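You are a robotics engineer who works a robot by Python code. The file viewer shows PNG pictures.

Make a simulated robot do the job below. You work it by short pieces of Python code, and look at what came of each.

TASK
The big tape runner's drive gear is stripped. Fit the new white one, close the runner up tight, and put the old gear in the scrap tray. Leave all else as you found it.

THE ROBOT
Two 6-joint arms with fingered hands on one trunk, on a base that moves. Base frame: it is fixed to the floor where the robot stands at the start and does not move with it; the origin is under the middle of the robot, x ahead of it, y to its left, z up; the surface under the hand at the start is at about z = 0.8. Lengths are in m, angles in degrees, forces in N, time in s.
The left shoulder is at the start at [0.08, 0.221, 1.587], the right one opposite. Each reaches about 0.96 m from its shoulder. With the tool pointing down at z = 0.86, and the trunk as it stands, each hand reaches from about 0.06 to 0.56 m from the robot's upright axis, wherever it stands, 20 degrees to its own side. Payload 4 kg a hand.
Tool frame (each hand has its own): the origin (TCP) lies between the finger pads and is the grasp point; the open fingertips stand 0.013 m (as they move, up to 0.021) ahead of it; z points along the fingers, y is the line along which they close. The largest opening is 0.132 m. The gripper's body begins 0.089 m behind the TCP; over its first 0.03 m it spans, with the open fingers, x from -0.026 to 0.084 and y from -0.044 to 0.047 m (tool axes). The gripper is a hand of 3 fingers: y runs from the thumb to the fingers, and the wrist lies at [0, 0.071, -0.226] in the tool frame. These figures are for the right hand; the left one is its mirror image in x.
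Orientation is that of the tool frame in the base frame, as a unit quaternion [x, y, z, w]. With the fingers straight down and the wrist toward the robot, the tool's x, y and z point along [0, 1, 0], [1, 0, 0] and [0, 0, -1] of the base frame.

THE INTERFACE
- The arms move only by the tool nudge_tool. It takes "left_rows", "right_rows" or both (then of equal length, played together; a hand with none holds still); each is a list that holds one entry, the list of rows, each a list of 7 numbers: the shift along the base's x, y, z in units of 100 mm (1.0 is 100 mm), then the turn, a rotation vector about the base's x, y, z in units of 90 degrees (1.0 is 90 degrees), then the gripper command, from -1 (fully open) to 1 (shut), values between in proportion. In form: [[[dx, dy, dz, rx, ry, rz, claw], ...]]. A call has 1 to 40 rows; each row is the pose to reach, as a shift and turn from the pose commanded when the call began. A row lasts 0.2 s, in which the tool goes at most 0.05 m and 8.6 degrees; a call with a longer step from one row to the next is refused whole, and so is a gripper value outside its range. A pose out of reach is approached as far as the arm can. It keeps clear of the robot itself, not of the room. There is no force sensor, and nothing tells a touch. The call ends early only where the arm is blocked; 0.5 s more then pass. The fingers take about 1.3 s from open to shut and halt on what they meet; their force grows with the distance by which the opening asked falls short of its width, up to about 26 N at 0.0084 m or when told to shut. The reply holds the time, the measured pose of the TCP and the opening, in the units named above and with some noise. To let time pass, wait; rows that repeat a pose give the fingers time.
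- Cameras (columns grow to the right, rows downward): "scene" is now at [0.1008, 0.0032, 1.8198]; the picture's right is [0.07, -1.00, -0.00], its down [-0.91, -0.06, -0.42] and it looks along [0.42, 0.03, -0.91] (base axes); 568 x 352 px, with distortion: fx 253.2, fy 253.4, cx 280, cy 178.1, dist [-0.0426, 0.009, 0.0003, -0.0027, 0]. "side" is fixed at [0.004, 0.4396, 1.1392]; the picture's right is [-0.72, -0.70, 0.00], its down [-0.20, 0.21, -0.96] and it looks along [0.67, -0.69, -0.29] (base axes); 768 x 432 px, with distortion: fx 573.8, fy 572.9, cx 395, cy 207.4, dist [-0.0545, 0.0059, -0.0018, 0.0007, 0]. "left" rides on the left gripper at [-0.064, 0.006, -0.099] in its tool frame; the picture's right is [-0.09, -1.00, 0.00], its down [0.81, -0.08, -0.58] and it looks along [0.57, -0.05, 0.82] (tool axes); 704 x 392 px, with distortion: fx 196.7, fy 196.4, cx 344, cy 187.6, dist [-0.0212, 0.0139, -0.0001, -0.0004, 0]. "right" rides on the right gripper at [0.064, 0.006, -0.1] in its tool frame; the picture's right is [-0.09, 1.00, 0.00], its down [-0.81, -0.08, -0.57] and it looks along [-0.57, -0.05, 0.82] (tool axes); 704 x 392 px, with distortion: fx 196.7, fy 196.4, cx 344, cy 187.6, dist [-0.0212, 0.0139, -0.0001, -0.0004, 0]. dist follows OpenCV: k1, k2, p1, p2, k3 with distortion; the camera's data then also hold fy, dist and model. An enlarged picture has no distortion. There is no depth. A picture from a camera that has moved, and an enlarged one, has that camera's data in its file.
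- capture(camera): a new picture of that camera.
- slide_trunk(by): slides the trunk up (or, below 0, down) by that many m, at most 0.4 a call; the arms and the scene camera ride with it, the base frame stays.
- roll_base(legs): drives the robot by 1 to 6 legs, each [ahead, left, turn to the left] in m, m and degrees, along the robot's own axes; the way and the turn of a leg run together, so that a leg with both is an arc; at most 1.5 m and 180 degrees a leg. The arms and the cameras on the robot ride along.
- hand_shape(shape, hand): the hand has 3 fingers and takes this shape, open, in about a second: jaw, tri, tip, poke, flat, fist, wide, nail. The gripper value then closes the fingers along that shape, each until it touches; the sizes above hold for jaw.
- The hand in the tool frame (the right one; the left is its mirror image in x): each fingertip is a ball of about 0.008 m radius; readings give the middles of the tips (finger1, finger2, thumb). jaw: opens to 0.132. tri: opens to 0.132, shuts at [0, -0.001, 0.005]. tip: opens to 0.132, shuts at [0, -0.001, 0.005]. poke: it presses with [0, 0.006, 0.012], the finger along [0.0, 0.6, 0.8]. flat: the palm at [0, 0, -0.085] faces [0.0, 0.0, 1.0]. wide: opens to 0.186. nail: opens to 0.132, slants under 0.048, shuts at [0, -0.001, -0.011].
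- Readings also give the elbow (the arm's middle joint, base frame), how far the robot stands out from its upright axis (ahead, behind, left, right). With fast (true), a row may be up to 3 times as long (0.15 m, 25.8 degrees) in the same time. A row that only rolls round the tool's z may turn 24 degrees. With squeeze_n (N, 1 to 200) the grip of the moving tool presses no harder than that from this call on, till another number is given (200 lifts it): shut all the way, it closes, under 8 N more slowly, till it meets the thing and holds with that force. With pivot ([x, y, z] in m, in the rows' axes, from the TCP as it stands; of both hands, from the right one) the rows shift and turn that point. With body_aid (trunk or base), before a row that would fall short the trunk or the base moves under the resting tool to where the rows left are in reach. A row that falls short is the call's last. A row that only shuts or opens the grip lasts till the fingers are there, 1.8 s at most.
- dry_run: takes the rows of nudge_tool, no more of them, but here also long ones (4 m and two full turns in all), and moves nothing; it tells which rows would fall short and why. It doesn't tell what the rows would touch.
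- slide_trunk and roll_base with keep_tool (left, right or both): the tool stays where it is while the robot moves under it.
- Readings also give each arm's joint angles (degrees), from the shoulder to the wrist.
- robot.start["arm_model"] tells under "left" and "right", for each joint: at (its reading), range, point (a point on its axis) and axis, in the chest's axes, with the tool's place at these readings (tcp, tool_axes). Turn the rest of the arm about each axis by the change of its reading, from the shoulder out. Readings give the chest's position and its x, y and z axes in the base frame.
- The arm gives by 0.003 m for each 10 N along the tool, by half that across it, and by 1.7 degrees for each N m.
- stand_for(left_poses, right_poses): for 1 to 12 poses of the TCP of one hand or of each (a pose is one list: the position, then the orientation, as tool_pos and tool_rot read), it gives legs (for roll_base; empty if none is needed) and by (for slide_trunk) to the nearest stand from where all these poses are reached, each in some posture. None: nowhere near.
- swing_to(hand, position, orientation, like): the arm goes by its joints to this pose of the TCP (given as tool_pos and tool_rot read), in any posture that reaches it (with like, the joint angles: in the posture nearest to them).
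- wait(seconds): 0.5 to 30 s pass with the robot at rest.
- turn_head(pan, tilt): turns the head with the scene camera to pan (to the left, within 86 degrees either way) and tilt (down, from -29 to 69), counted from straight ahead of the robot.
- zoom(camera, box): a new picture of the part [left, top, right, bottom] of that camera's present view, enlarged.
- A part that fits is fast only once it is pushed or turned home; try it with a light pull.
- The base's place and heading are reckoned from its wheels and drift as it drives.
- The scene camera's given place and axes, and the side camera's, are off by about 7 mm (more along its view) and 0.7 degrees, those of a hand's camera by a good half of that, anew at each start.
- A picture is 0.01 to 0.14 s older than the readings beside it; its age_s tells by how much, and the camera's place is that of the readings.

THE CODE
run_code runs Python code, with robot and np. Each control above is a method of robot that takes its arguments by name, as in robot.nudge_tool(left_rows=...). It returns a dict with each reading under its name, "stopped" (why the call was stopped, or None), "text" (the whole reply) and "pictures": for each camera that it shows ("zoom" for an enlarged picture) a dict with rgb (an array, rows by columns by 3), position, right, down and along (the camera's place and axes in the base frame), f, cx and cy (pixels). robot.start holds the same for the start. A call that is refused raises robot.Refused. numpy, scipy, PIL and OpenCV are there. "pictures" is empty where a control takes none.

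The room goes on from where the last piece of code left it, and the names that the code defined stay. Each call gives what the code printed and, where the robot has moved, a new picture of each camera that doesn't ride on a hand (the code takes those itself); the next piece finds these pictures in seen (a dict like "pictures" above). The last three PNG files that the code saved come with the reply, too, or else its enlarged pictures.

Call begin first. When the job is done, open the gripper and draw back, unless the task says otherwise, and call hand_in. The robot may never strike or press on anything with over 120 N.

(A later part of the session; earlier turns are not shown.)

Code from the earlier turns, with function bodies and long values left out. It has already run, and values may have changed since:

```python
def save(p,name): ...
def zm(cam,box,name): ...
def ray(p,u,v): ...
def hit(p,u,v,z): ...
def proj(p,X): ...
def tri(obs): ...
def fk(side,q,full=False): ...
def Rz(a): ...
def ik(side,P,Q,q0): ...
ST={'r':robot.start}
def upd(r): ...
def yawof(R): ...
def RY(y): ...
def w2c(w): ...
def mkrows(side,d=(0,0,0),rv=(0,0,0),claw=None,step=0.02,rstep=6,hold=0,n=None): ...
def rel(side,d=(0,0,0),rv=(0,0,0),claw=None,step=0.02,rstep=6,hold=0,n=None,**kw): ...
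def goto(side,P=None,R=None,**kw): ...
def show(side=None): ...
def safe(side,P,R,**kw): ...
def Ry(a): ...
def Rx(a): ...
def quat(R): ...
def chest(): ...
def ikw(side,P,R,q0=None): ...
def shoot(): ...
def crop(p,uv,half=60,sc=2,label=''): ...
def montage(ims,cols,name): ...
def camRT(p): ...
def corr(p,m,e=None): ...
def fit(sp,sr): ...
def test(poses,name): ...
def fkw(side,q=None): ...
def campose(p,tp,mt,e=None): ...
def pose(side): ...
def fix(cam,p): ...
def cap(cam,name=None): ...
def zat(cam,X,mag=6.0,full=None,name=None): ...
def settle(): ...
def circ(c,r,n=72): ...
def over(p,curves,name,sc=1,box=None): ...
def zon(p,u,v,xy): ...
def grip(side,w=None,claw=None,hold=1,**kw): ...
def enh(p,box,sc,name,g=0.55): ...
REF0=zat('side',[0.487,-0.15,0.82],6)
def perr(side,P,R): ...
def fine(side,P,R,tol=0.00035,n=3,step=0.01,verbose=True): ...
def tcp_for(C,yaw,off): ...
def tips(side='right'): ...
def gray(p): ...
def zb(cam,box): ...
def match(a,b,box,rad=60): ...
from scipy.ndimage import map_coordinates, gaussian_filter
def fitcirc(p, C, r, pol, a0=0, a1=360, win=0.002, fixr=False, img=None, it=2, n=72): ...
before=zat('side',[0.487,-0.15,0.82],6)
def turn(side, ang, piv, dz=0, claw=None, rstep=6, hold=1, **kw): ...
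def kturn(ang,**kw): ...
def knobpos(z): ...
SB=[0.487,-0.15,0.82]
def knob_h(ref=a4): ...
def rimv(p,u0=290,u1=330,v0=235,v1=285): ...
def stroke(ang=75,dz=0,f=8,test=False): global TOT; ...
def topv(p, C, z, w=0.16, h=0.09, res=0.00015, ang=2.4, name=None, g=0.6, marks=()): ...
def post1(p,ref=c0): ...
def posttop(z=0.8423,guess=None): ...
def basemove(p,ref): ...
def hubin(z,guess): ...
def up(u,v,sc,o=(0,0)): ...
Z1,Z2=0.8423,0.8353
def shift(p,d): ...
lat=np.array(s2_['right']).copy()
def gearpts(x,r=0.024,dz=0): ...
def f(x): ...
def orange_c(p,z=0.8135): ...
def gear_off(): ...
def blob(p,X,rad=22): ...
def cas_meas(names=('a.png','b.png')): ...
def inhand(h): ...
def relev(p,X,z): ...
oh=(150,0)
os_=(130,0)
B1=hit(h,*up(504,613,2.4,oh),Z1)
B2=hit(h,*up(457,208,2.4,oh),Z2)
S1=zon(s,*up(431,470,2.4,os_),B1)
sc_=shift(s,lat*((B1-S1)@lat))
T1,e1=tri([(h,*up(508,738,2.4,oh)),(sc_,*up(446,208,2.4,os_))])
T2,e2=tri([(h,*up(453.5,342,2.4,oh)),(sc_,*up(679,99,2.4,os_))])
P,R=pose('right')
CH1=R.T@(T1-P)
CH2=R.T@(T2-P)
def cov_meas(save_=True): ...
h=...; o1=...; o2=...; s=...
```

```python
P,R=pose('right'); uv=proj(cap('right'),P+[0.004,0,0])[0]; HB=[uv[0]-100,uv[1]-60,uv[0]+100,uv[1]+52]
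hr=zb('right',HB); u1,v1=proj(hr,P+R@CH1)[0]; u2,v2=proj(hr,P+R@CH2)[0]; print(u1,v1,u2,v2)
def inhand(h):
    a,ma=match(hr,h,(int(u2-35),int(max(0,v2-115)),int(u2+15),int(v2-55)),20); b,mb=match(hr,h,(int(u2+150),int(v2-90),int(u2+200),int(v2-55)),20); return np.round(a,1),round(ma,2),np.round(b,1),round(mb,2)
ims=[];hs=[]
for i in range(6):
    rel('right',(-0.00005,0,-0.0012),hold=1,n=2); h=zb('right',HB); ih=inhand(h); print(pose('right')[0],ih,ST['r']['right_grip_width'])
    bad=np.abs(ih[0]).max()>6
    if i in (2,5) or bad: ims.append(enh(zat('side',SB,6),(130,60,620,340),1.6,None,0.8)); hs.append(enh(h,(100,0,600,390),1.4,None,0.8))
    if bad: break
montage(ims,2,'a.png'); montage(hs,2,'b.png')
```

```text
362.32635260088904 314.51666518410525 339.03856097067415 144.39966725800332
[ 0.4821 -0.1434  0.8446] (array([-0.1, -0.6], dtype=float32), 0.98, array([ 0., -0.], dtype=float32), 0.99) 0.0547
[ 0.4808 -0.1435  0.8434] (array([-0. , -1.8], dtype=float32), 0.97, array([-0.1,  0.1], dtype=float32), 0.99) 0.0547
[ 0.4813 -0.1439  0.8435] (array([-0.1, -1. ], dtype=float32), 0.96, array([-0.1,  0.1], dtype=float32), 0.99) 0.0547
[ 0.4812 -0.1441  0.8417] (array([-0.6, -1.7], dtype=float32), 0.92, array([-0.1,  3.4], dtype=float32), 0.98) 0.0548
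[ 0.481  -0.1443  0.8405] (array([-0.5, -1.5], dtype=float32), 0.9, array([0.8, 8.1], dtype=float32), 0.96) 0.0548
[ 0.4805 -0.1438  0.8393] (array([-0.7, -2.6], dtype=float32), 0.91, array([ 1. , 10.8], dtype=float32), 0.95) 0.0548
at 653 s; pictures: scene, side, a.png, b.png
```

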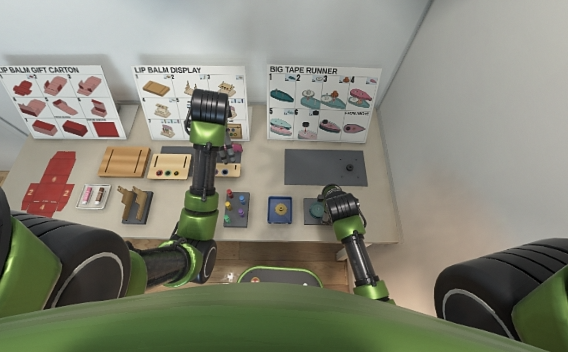

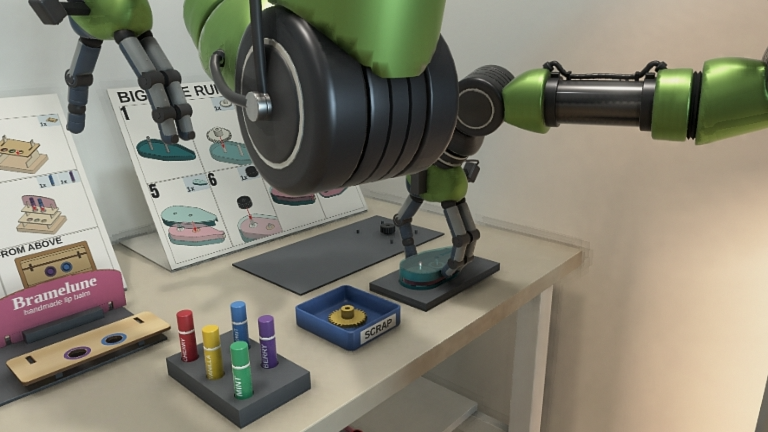

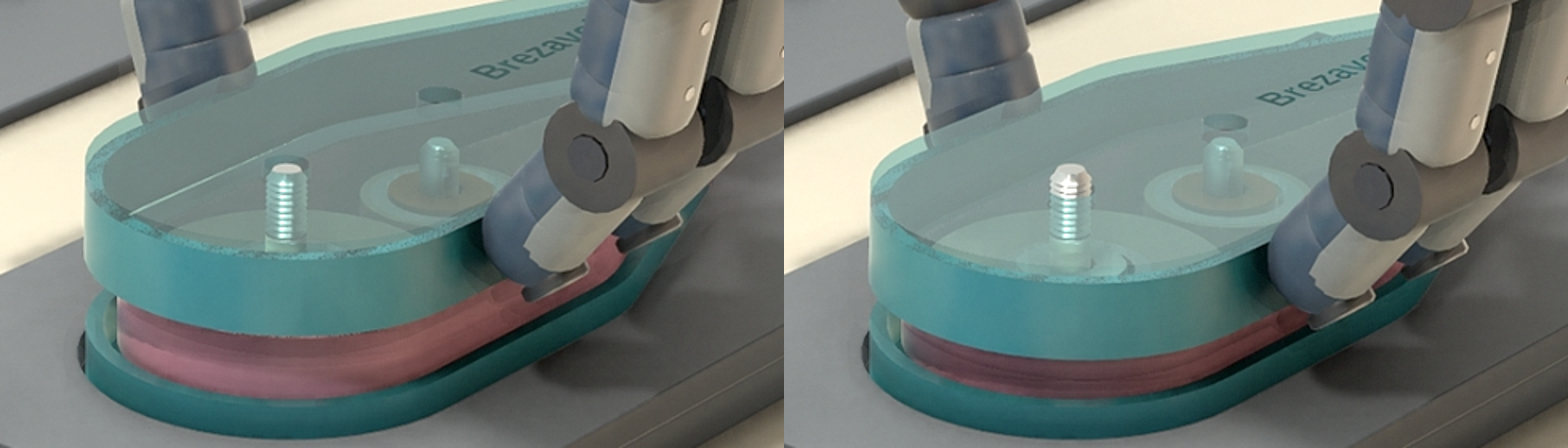

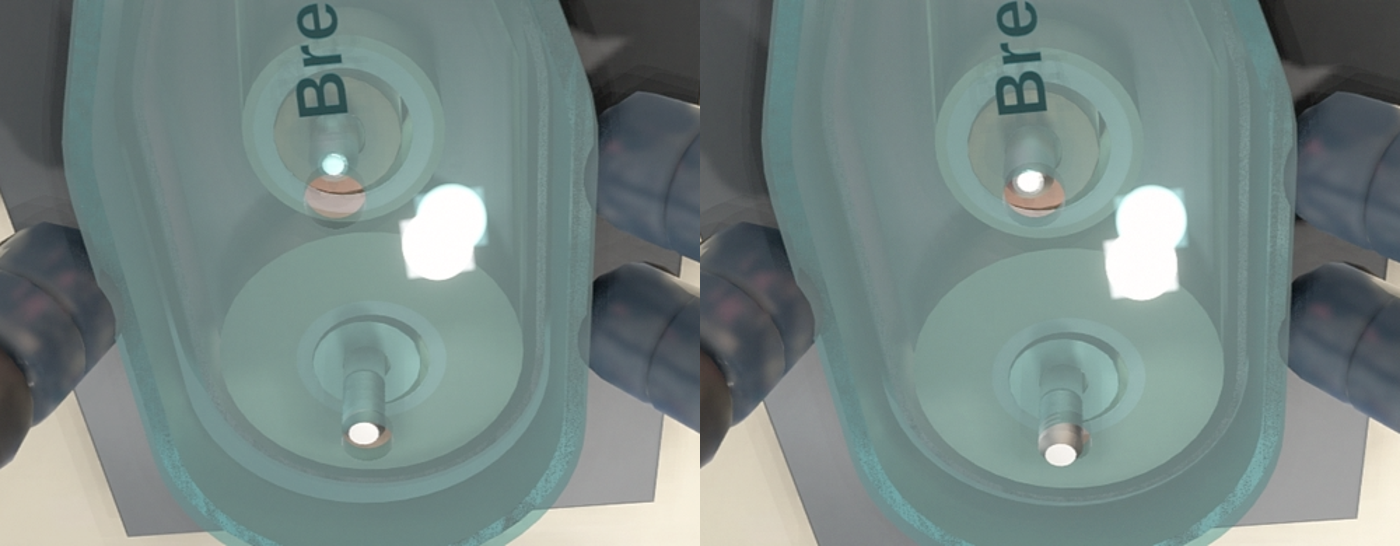

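```python
ims=[];hs=[]
for i in range(7):
    rel('right',(0.00005,0,-0.0012),hold=1,n=2); h=zb('right',HB); ih=inhand(h); print(pose('right')[0],ih[:2],ST['r']['right_grip_width'])
    bad=np.abs(ih[0]).max()>7
    if i in (3,6) or bad: ims.append(enh(zat('side',SB,6),(130,60,620,340),1.6,None,0.8)); hs.append(enh(h,(100,0,600,390),1.4,None,0.8))
    if bad: break
montage(ims,2,'a.png'); montage(hs,2,'b.png')
```

```text
[ 0.4807 -0.144   0.8382] (array([-0.5, -1.7], dtype=float32), 0.91) 0.0548
[ 0.4812 -0.1434  0.8369] (array([-1.5, -1.2], dtype=float32), 0.92) 0.0548
[ 0.4819 -0.1438  0.8352] (array([-0.6, -0.6], dtype=float32), 0.89) 0.0548
[ 0.4805 -0.1444  0.8337] (array([-1.1, -1.1], dtype=float32), 0.9) 0.0548
[ 0.4809 -0.1439  0.8324] (array([-1.3, -0.4], dtype=float32), 0.88) 0.0548
[ 0.4825 -0.1436  0.8322] (array([0.5, 1.2], dtype=float32), 0.89) 0.0548
[ 0.4813 -0.144   0.831 ] (array([0.9, 1.9], dtype=float32), 0.91) 0.0548
at 658 s; pictures: scene, side, a.png, b.png
```

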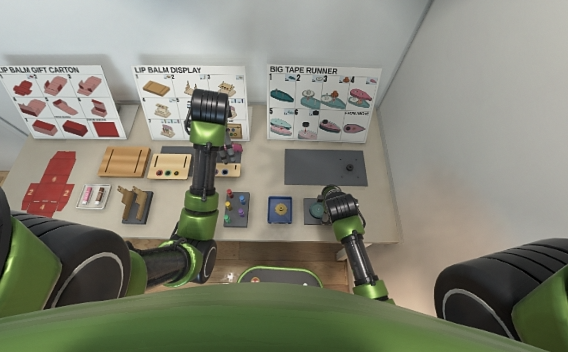

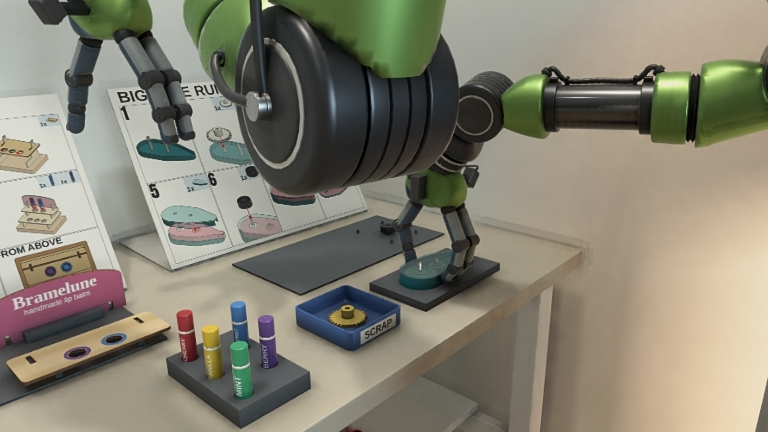

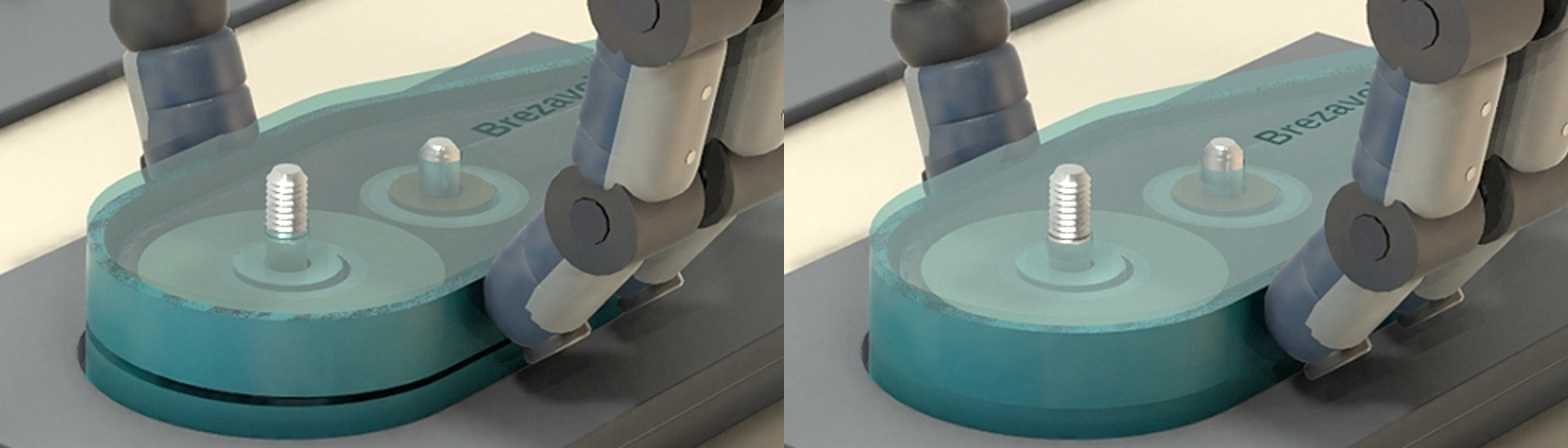

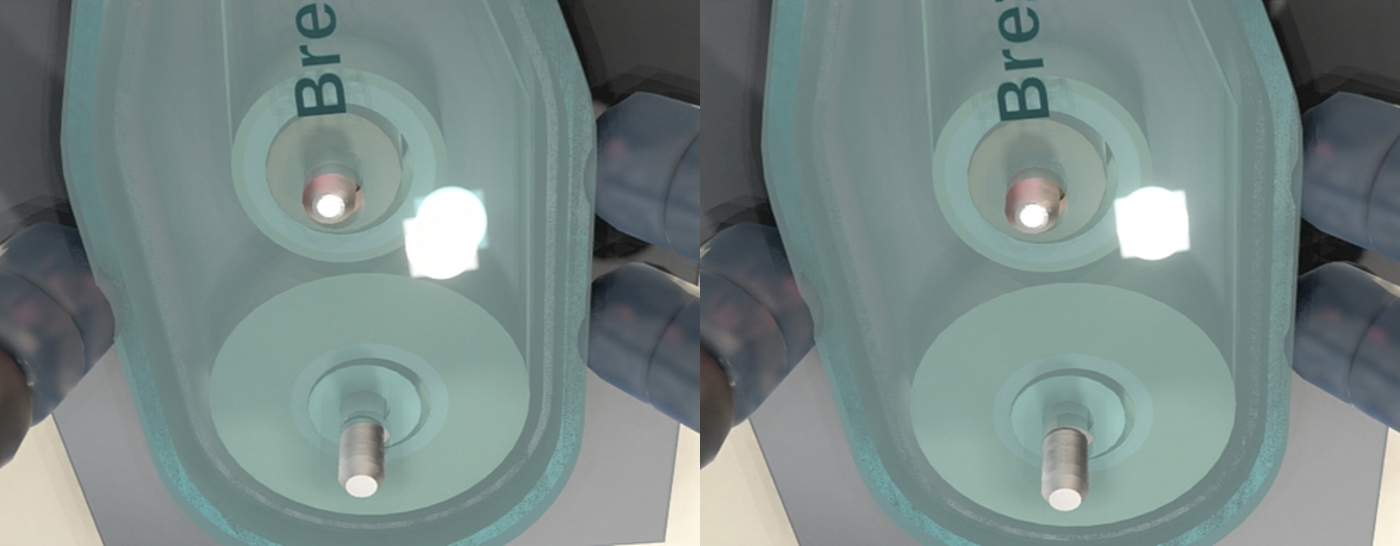

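```python
grip('right',0.078,squeeze_n=4,hold=2); rel('right',(0,0,0.04),step=0.006)
safe('right',[0.487,-0.125,0.875],RY(180)); settle()
pv=zat('right',[0.486,-0.135,0.835],3.6)
B1=hit(pv,*blob(pv,B1,24),Z1); B2=hit(pv,*blob(pv,B2,22),Z2); print(B1,B2)
grip('right',0.036)
safe('right',[0.60,-0.2,0.88],RY(160)); safe('right',[0.6744,-0.25,0.85],RY(150)); settle()
sCov=zat('side',SB,6)
montage([enh(REF0,(150,60,630,340),2,None,0.7),enh(sCov,(150,60,630,340),2,None,0.7)],1,'a.png')
print('nose',match(REF0,sCov,(520,75,600,150),15),'rim',rimv(REF0),rimv(sCov))
C,r,e,t,p=knobpos(0.8216); print(C,r,e,t); over(p,[circ(C,r)],'b.png');
```

```text
[ 0.4856 -0.12    0.8423] [ 0.487  -0.1553  0.8353]
nose (array([3.4077, 1.0639], dtype=float32), 0.9721121788024902) rim 265.1542393649919 262.7187947324417
[ 0.6737 -0.2511  0.8216] 0.014432919920975474 0.173921096130983 [0.0024 0.0009 0.0294]
at 668 s; pictures: scene, side, a.png, b.png
```

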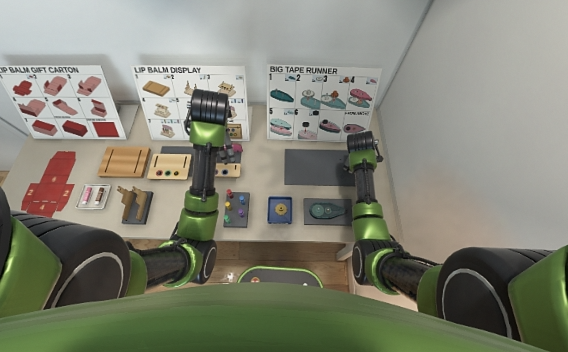

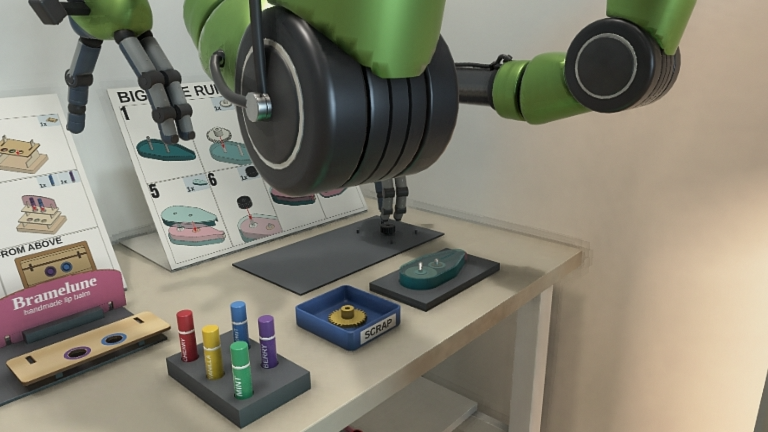

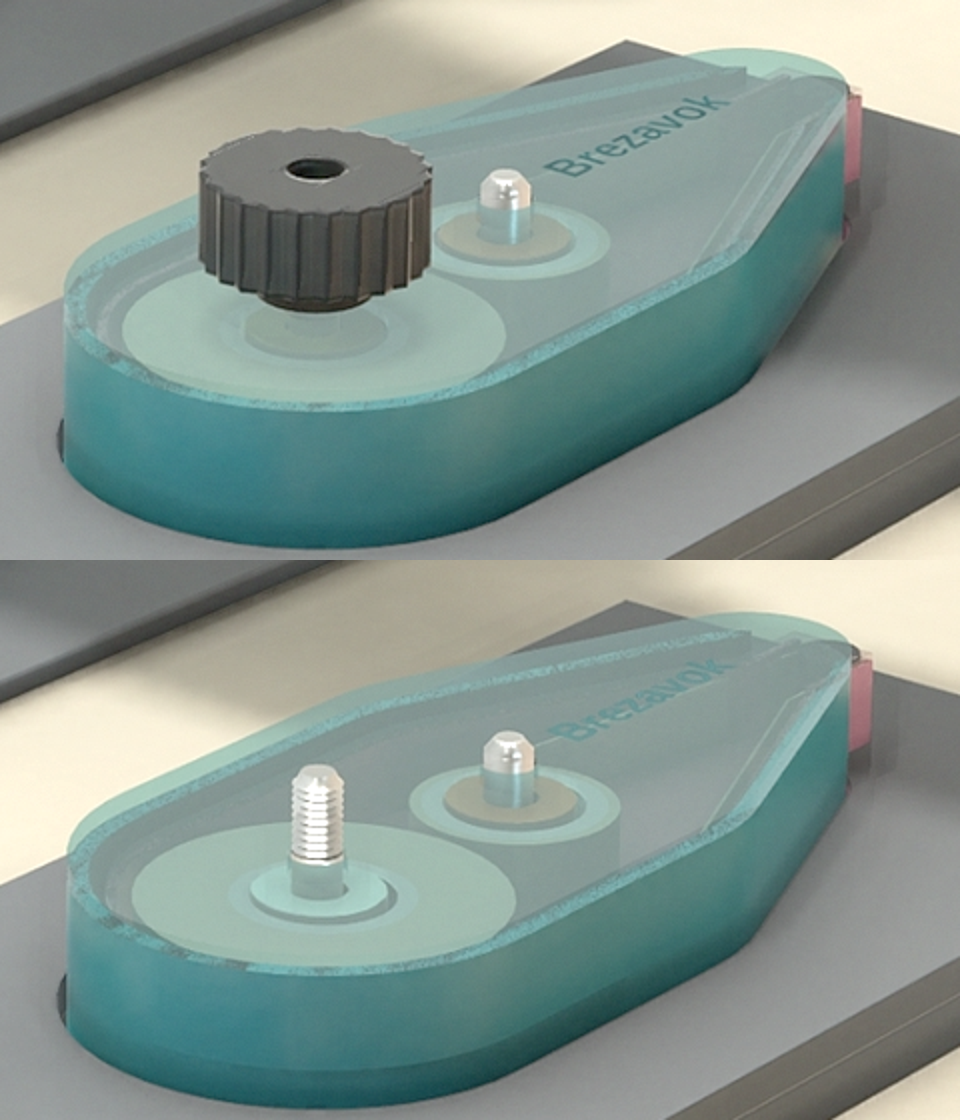

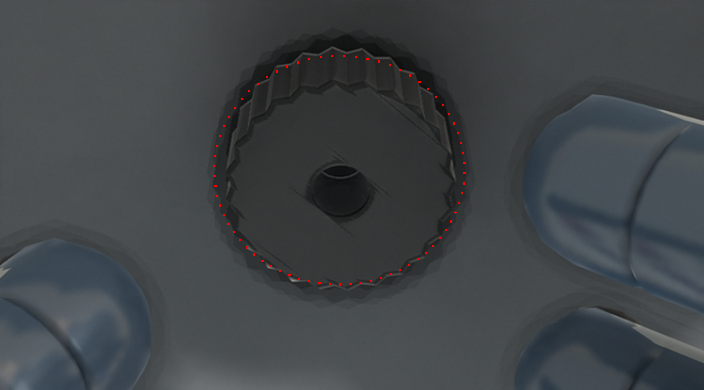

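```python
KR=hit(p,341,190,0.8216); print(KR)
def RK(y): return Rz(y-180)@Ry(1.5)@RY(180)
KO=np.array([0,0.0008,0])
tg=np.array([KR[0],KR[1],0])
fine('right',tg+[0,0,0.833]-RK(150)@KO,RK(150),n=1,step=0.005)
fine('right',tg+[0,0,0.8208]-RK(150)@KO,RK(150),n=1,step=0.003); print(tips())
h0=zat('right',pose('right')[0],4)
r=grip('right',claw=1,squeeze_n=3,hold=3); print(r['right_grip_width'],r['right_fingertips']); print(tips())
rel('right',(0,0,0.01),step=0.002,hold=2); r=ST['r']; print(r['right_grip_width'],r['right_fingertips'])
h1=zat('right',pose('right')[0],4)
rel('right',(0,0,0.045),step=0.006)
safe('right',[0.4862,-0.1203,0.875],RK(180),step=0.008,rstep=3); goto('right',[0.4862,-0.1203,0.866],RK(180),step=0.003,hold=2); show('right')
h2=zat('right',pose('right')[0]+[0,-0.01,-0.004],3.6); s=zat('side',SB,6)
montage([enh(h0,(0,0,704,390),1,None),enh(h1,(0,0,704,390),1,None)],1,'a.png'); enh(h2,(150,0,560,390),2.4,'b.png',0.7); enh(s,(130,0,630,340),2.4,'c.png',0.6);
```

```text
[ 0.6745 -0.2496  0.8216]
fine [1.48 0.09 1.5  0.34] [0.49 0.32 1.14 0.26]
fine [-1.76 -0.82 -0.87  0.22] [-0.25 -0.23 -0.74  0.47]
[array([ 0.6463, -0.247 ,  0.8168]), array([ 0.6591, -0.2272,  0.8174]), array([ 0.6989, -0.2633,  0.8164])]
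0.0208 [[0.0119, 0.018, 0.005], [-0.0119, 0.0195, 0.0048], [0.0005, -0.0181, 0.0043]]
[array([ 0.6528, -0.2507,  0.8166]), array([ 0.6634, -0.2293,  0.8168]), array([ 0.6897, -0.2589,  0.8165])]
0.0208 [[0.0119, 0.018, 0.005], [-0.0119, 0.0195, 0.0048], [0.0005, -0.0181, 0.0043]]
right [ 0.4851 -0.1214  0.8654] yaw 179.7 z [-0.0302  0.0048 -0.9995] w 0.0208 q [-22.0, -18.5, 0.0, 112.4, -15.7, -58.8, -153.6]
at 685 s; pictures: scene, side, a.png, b.png, c.png
```

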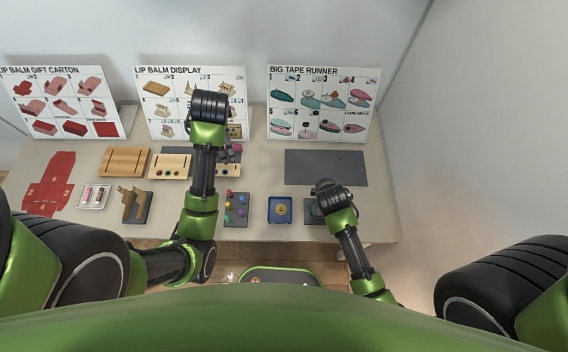

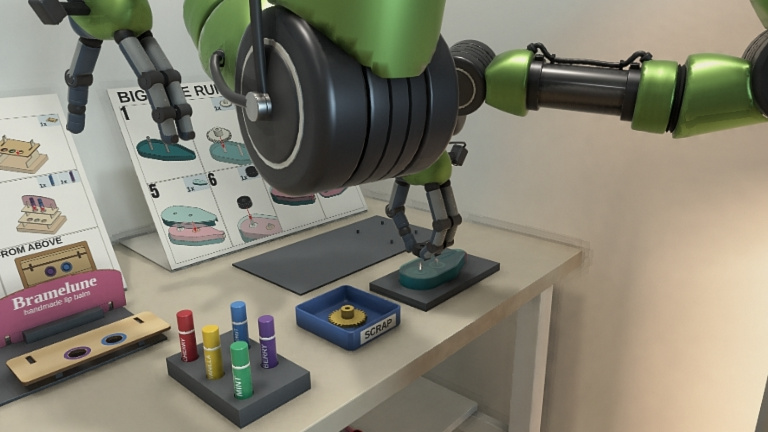

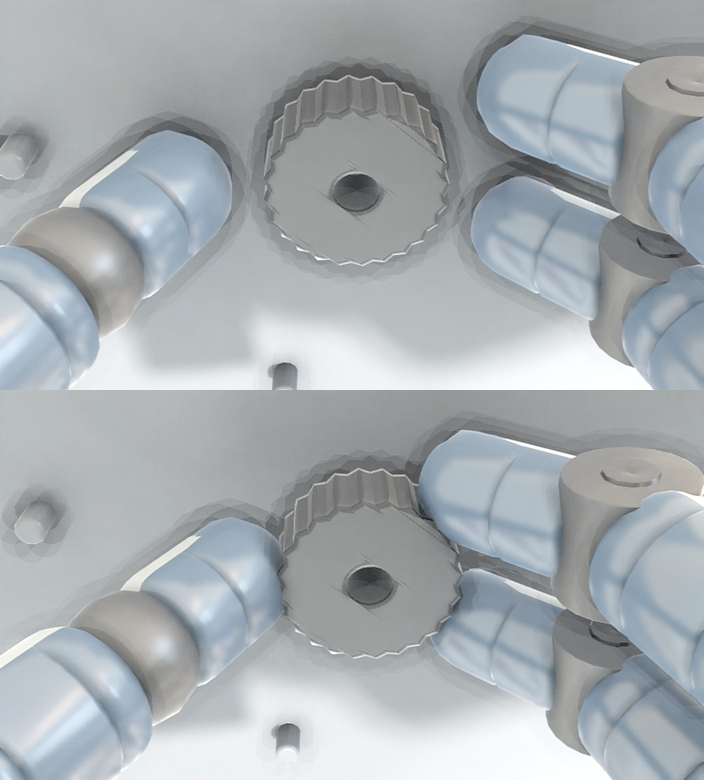

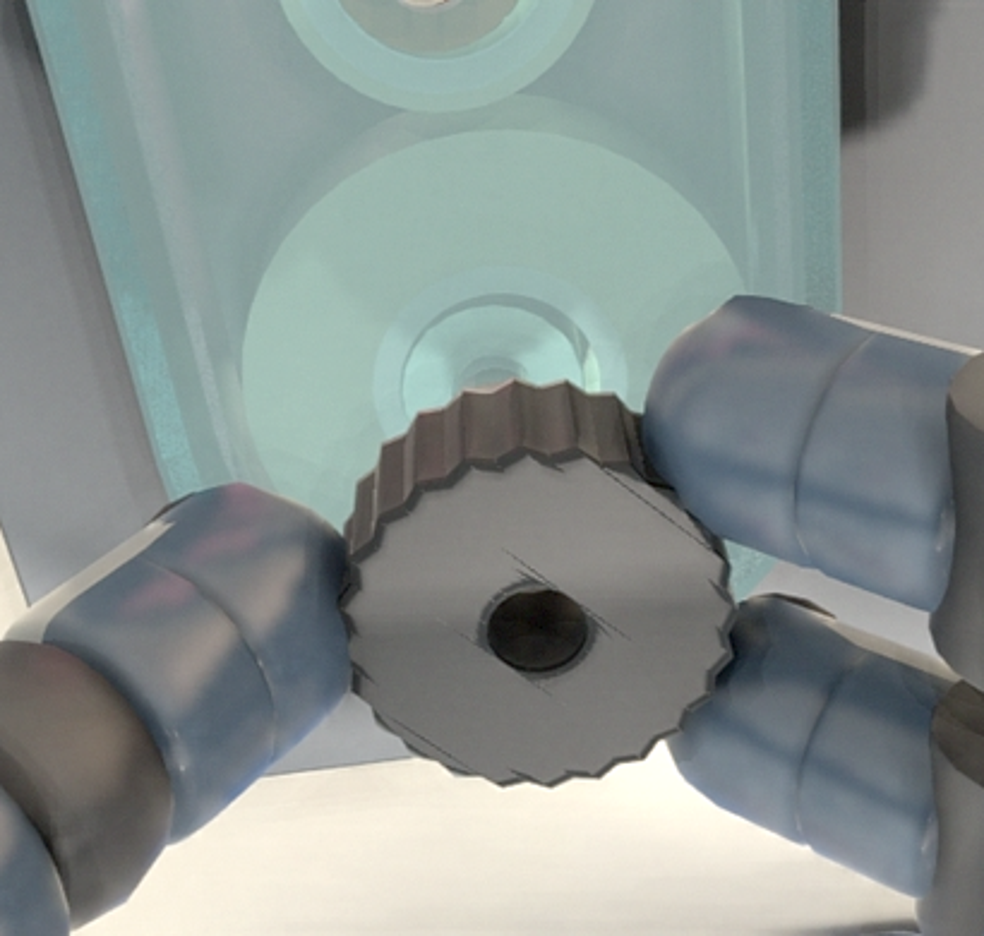

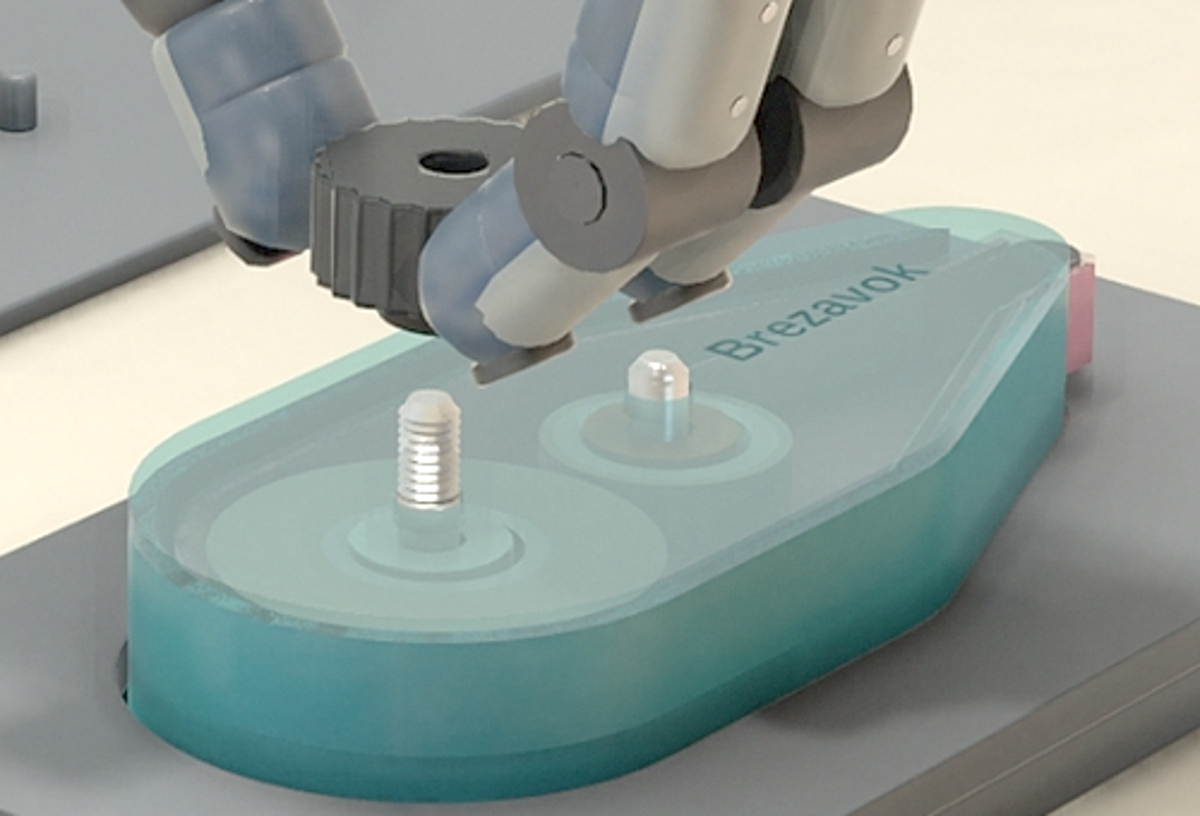

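```python
P,R=pose('right')
def post2(): 
    h=zat('right',B2,6); u,v=proj(h,B2)[0]; return h,u,v
h,u,v=post2(); over(h,[[B2]],'a.png'); 
b2=hit(h,*blob(h,B2,40),Z2); print(b2)
over(pv,[[B1],[B2]],'b.png',2.4,(150,0,560,390))
```

```text
[ 0.4862 -0.156   0.8353]
at 685 s; pictures: a.png, b.png
```

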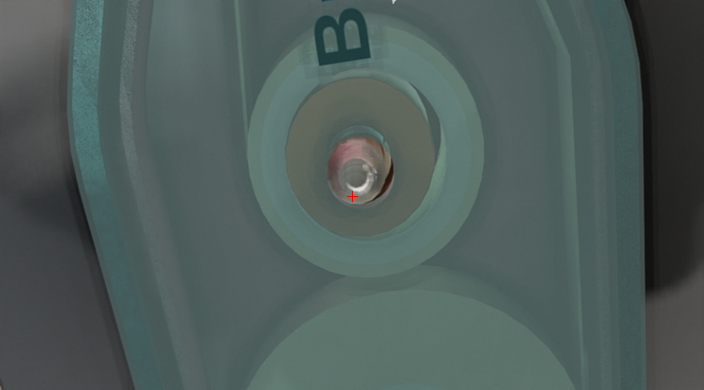

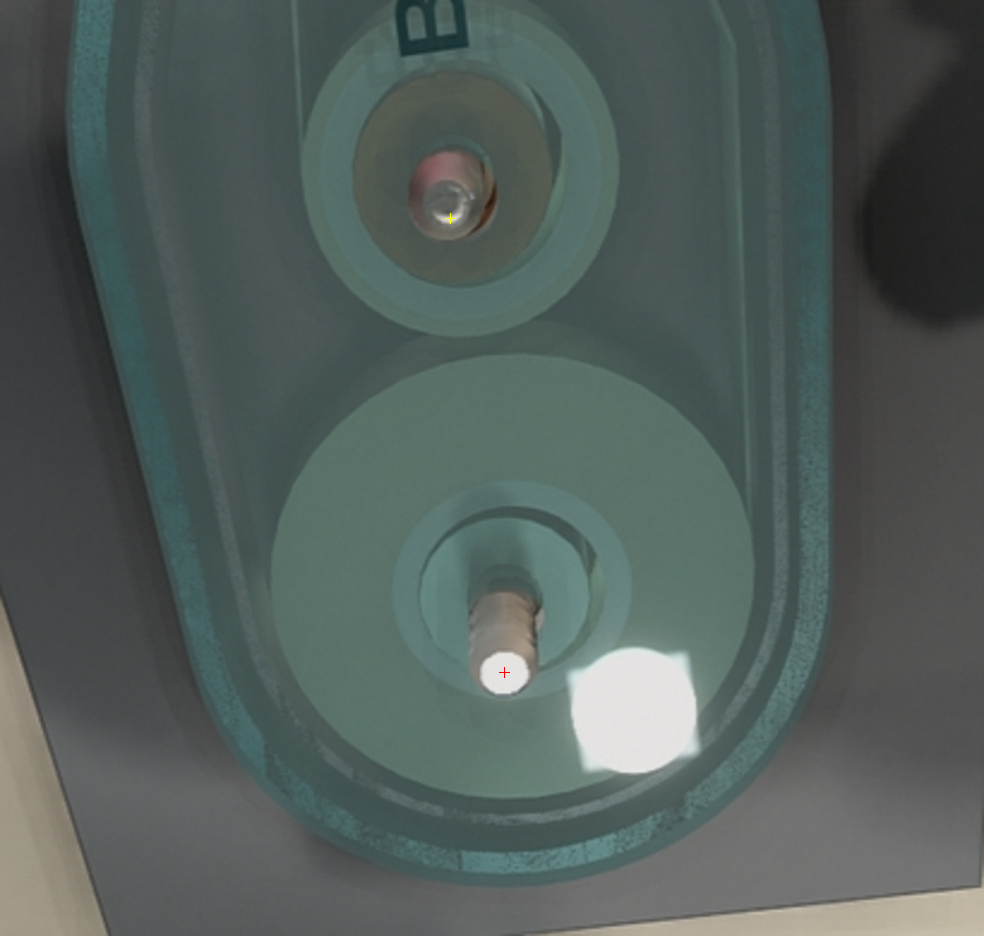

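```python
def ohub(p):
    a=np.asarray(p['rgb']).astype(np.float32); return fitcirc(p,[0.4872,-0.1565,0.8277],0.008,-1,win=0.0022,img=a[...,0]-a[...,2],it=3)
O0,r0,e0=ohub(pv); O1,r1,e1=ohub(h); print(O0,r0,e0,O1,r1,e1)
D1=B1-O0
b1=O1+D1; S1=zon(s,*up(429,440,2.4,os_),b1); print('post',b1,'side lat err',(S1-b1)@lat*1000)
sc_=shift(s,lat*((b1-S1)@lat))
Tk,e=tri([(h2,*up(537,628,2.4,oh)),(sc_,*up(454,162,2.4,os_))]); print(Tk,e,(Tk-b1)*1000)
P,R=pose('right'); KT=R.T@(Tk-P); print(KT)
sk=s
def knob_off():
    P,R=pose('right'); h=zat('right',B2,5); O,r,e=ohub(h); b1=O+D1; d=P+R@KT-b1
    s=zat('side',SB,6); m,q=match(sk,s,(252,52,310,120),60)
    print('top-post',np.round(d*1000,2),'side lateral',round((m[0]+25/2.4)*0.228,2),'drop',round(m[1]/4.05,2),round(q,2)); return d,s
o,s=knob_off()
goal=0.0003*lat[:2]
for i in range(5):
    e=o[:2]-goal
    if np.linalg.norm(e)<0.00045 and i>0: break
    rel('right',(-e[0]*0.7,-e[1]*0.7,-0.0045 if i==0 else 0),hold=2,n=3); o,s=knob_off()
enh(s,(130,0,630,340),2.4,'c.png',0.6); show('right')
```

```text
[ 0.4869 -0.1564  0.8277] 0.007860409058233445 0.02523404817067476 [ 0.4861 -0.1571  0.8277] 0.007828242703571757 0.0234355821587132
post [ 0.4848 -0.1208  0.8423] side lat err -0.4496265880251097
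[ 0.4828 -0.1219  0.8664] [0.14, 0.14] [-1.9916 -1.1429 24.1442]
[ 0.0005  0.0024 -0.001 ]
top-post [-1.99 -1.12 24.14] side lateral 2.37 drop 0.0 1.0
top-post [-1.32 -0.45 19.72] side lateral 1.48 drop 4.88 0.99
top-post [ 0.3   0.33 19.3 ] side lateral -0.36 drop 5.17 0.99
top-post [-0.96 -0.97 19.03] side lateral 1.36 drop 5.82 0.96
top-post [-0.76  0.23 18.88] side lateral 0.59 drop 5.74 0.98
top-post [ 0.16 -0.76 19.36] side lateral 0.52 drop 4.7 0.99
right [ 0.4873 -0.1203  0.8606] yaw 179.8 z [-0.0306  0.0054 -0.9995] w 0.0208 q [-22.0, -18.1, 0.0, 111.3, -15.7, -58.1, -153.5]
at 690 s; pictures: scene, side, c.png
```

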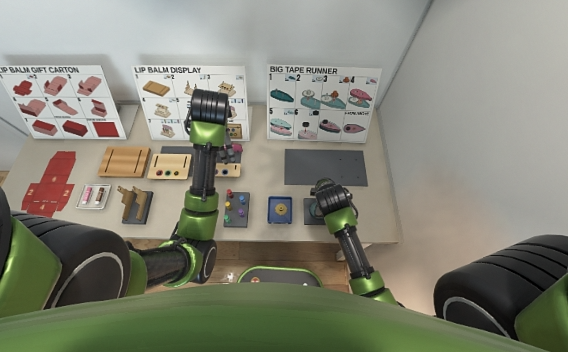

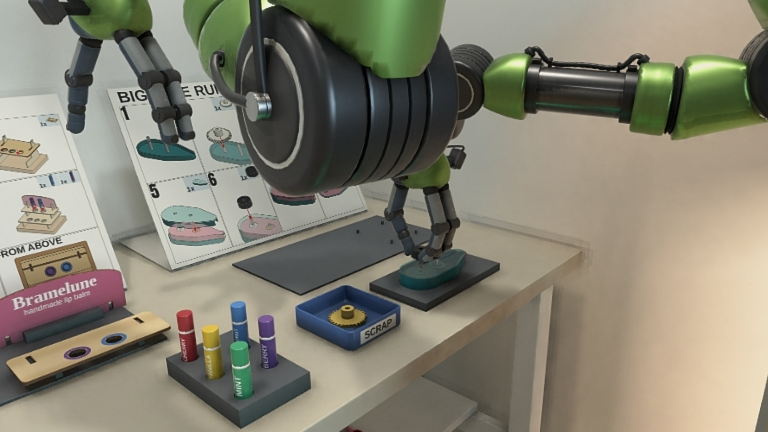

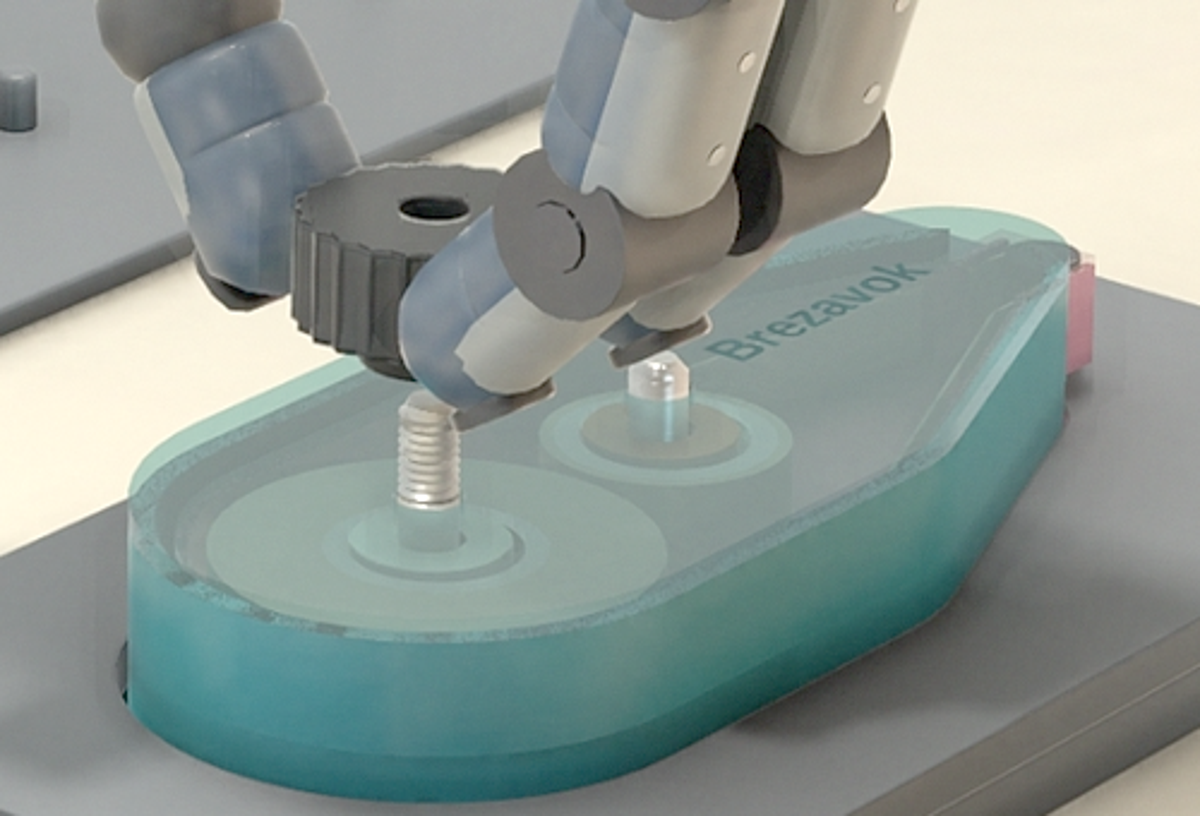

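```python
P,R=pose('right'); uv=proj(cap('right'),P)[0]; HB=[uv[0]-88,uv[1]-55,uv[0]+88,uv[1]+43]
hr=zb('right',HB); u,v=proj(hr,P+R@KT)[0]
def inhand(h):
    a,ma=match(hr,h,(int(u-70),int(v-100),int(u+45),int(v+10)),25); return np.round(a,1),round(ma,2)
ims=[]
for i in range(9):
    rel('right',(0,0.00004,-0.0013),(0,-0.5 if i==0 else 0,0),hold=1,n=2); h=zb('right',HB); ih=inhand(h); s=zat('side',SB,6); m,q=match(sk,s,(252,52,310,120),80)
    print(pose('right')[0],ih,'knob top z',round(Tk[2]-m[1]/4.05e3,4),'lat',round((m[0]+25/2.4)*0.228,2),round(q,2))
    bad=np.abs(ih[0]).max()>6
    if i in (4,8) or bad: ims.append(enh(s,(130,40,620,340),1.6,None,0.6))
    if bad: break
montage(ims,2,'a.png'); save(h,'b.png')
```

```text
[ 0.489  -0.1196  0.8594] (array([-0.,  0.], dtype=float32), 0.99) knob top z 0.8603 lat -1.03 0.97
[ 0.4878 -0.1198  0.857 ] (array([-0.,  0.], dtype=float32), 0.99) knob top z 0.8582 lat -0.61 0.97
[ 0.4877 -0.1196  0.8552] (array([-0.3,  1. ], dtype=float32), 0.98) knob top z 0.8569 lat -0.4 0.97
[ 0.4877 -0.12    0.8541] (array([-0.4,  0.3], dtype=float32), 0.98) knob top z 0.8551 lat -0.2 0.93
[ 0.4877 -0.1198  0.8541] (array([-0.4,  0.2], dtype=float32), 0.98) knob top z 0.8552 lat -0.28 0.91
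[ 0.4881 -0.1188  0.8528] (array([-0.3,  0.6], dtype=float32), 0.91) knob top z 0.8536 lat -0.57 0.89
[ 0.4881 -0.1193  0.851 ] (array([-1.2, -1.1], dtype=float32), 0.92) knob top z 0.8518 lat -0.23 0.76
[ 0.4876 -0.119   0.8497] (array([-2.1, -0.3], dtype=float32), 0.92) knob top z 0.8512 lat -0.41 0.76
[ 0.4885 -0.1193  0.85  ] (array([-1.3,  1.7], dtype=float32), 0.91) knob top z 0.851 lat -0.4 0.74
at 697 s; pictures: scene, side, a.png, b.png
```

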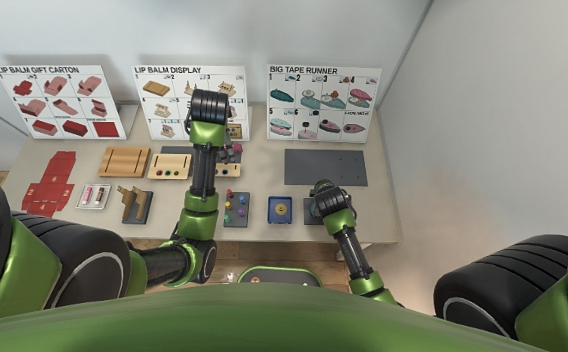

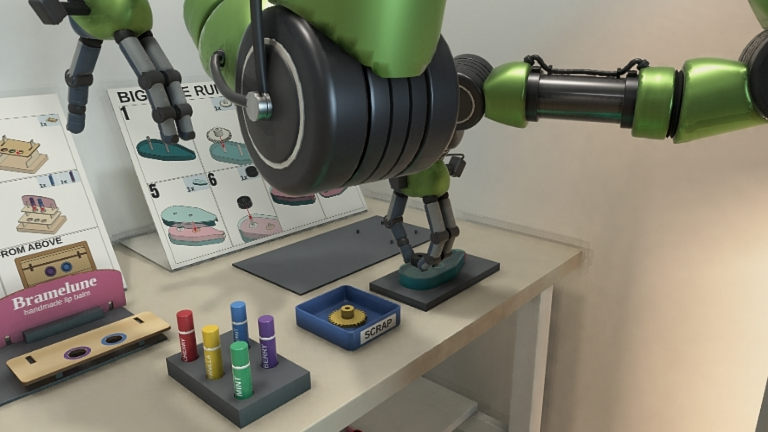

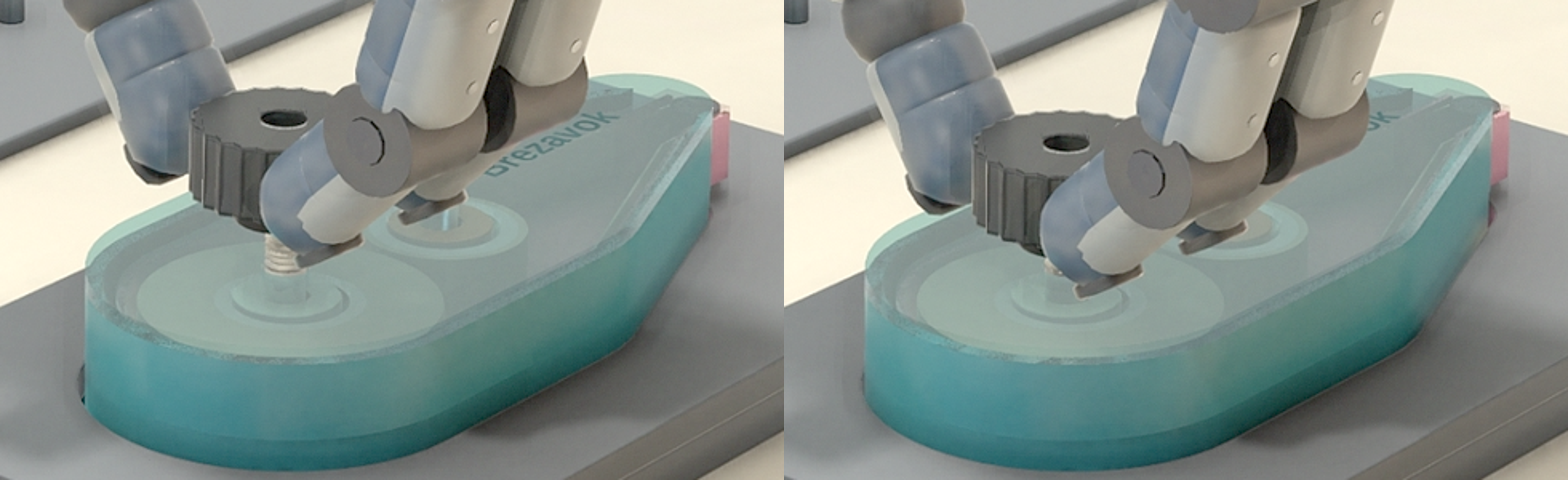

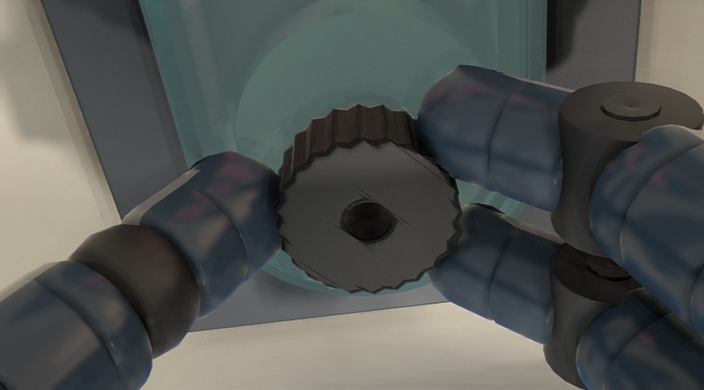

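```python
KOFF=np.array([0,0.0018,0])
def kface(p,C,R):
    # polar unwrap of the knob's top face, in the hand's heading
    y=yawof(R); an=np.radians(np.arange(0,360,1.0)+y); rr=np.linspace(0.0038,0.0138,50)
    X=np.array(C)+np.stack([np.outer(rr,np.cos(an)),np.outer(rr,np.sin(an)),np.zeros((50,360))],-1)
    uv=proj(p,X.reshape(-1,3)); return map_coordinates(gray(p),[uv[:,1],uv[:,0]],order=1).reshape(50,360)
TIN=0
def report():
    X,s,mx,p=knob_h(); rise=-s[1]/4.1+0.28
    C,r,e,t,h=knobpos(0.8472+rise/1000)
    print(TIN,'knob',np.round(s,1),round(mx,2),'rise mm',round(rise,2),'rim',round(rimv(p),1),'nose',np.round(match(before,p,(550,70,600,150))[0],1),'in tool',np.round(t*1000,1),round(r*1000,1),'tcp',pose('right')[0],round(yawof(pose('right')[1]),1))
    return p,t,r,h
kturn(-75,rstep=4,dz=-0.0002); TIN+=75
grip('right',0.034,squeeze_n=5); rel('right',(0,0,0.0012)); kturn(75,rstep=8); p,t,r,h=report()
def tstroke(ang=75,f=5,press=0.0008,dz=-0.00021):
    global TIN
    r=grip('right',claw=1,squeeze_n=f,hold=2); w=r['right_grip_width']
    rel('right',(0,0,-press),hold=0)
    ha=zb('right',HB); kturn(-ang,rstep=5,dz=dz); hb=zb('right',HB); TIN+=ang
    sl=match(ha,hb,(int(u-45),int(v-110),int(u+35),int(v-65)),14)
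    grip('right',0.034); rel('right',(0,0,press),hold=0); kturn(ang,rstep=8); print('w',w,'slip px',np.round(sl[0],1),round(sl[1],2),end=' | ')
    return report()+(ha,hb)
for i in range(4): p,t,r,h,ha,hb=tstroke()
enh(p,(100,40,668,360),2,'a.png'); montage([enh(x,(200,60,520,330),2,None) for x in (ha,hb)],2,'b.png')
```

```text
75 knob [ -2.5 -14.1] 0.83 rise mm 3.71 rim 267.1 nose [5.3 1.8] in tool [ 0.5  2.9 -1.1] 13.1 tcp [ 0.4884 -0.1196  0.8498] 179.6
w 0.019 slip px [-6.5  3.4] 0.74 | 150 knob [ -1.  -13.2] 0.87 rise mm 3.5 rim 262.4 nose [6.5 2.3] in tool [ 0.9  2.1 -2. ] 13.1 tcp [ 0.4874 -0.1197  0.8486] 179.7
w 0.0204 slip px [-1.8  2.5] 0.68 | 225 knob [ -0.7 -14. ] 0.95 rise mm 3.69 rim 260.7 nose [7.7 2. ] in tool [ 1.2  0.8 -0.8] 13.2 tcp [ 0.4875 -0.1199  0.85  ] 180.0
w 0.0182 slip px [-6.7  7.1] 0.65 | 300 knob [ -1.6 -13.9] 0.86 rise mm 3.66 rim 264.2 nose [6.4 0.9] in tool [ 4.   4.  -1.6] 16.0 tcp [ 0.4871 -0.1191  0.8492] -180.0
w 0.0179 slip px [-1.2  3.2] 0.75 | 375 knob [  2.5 -11.2] 0.8 rise mm 3.01 rim 266.5 nose [6.7 1.4] in tool [ 1.8  2.4 -1.2] 13.2 tcp [ 0.4879 -0.1194  0.849 ] 179.7
at 746 s; pictures: scene, side, a.png, b.png
```

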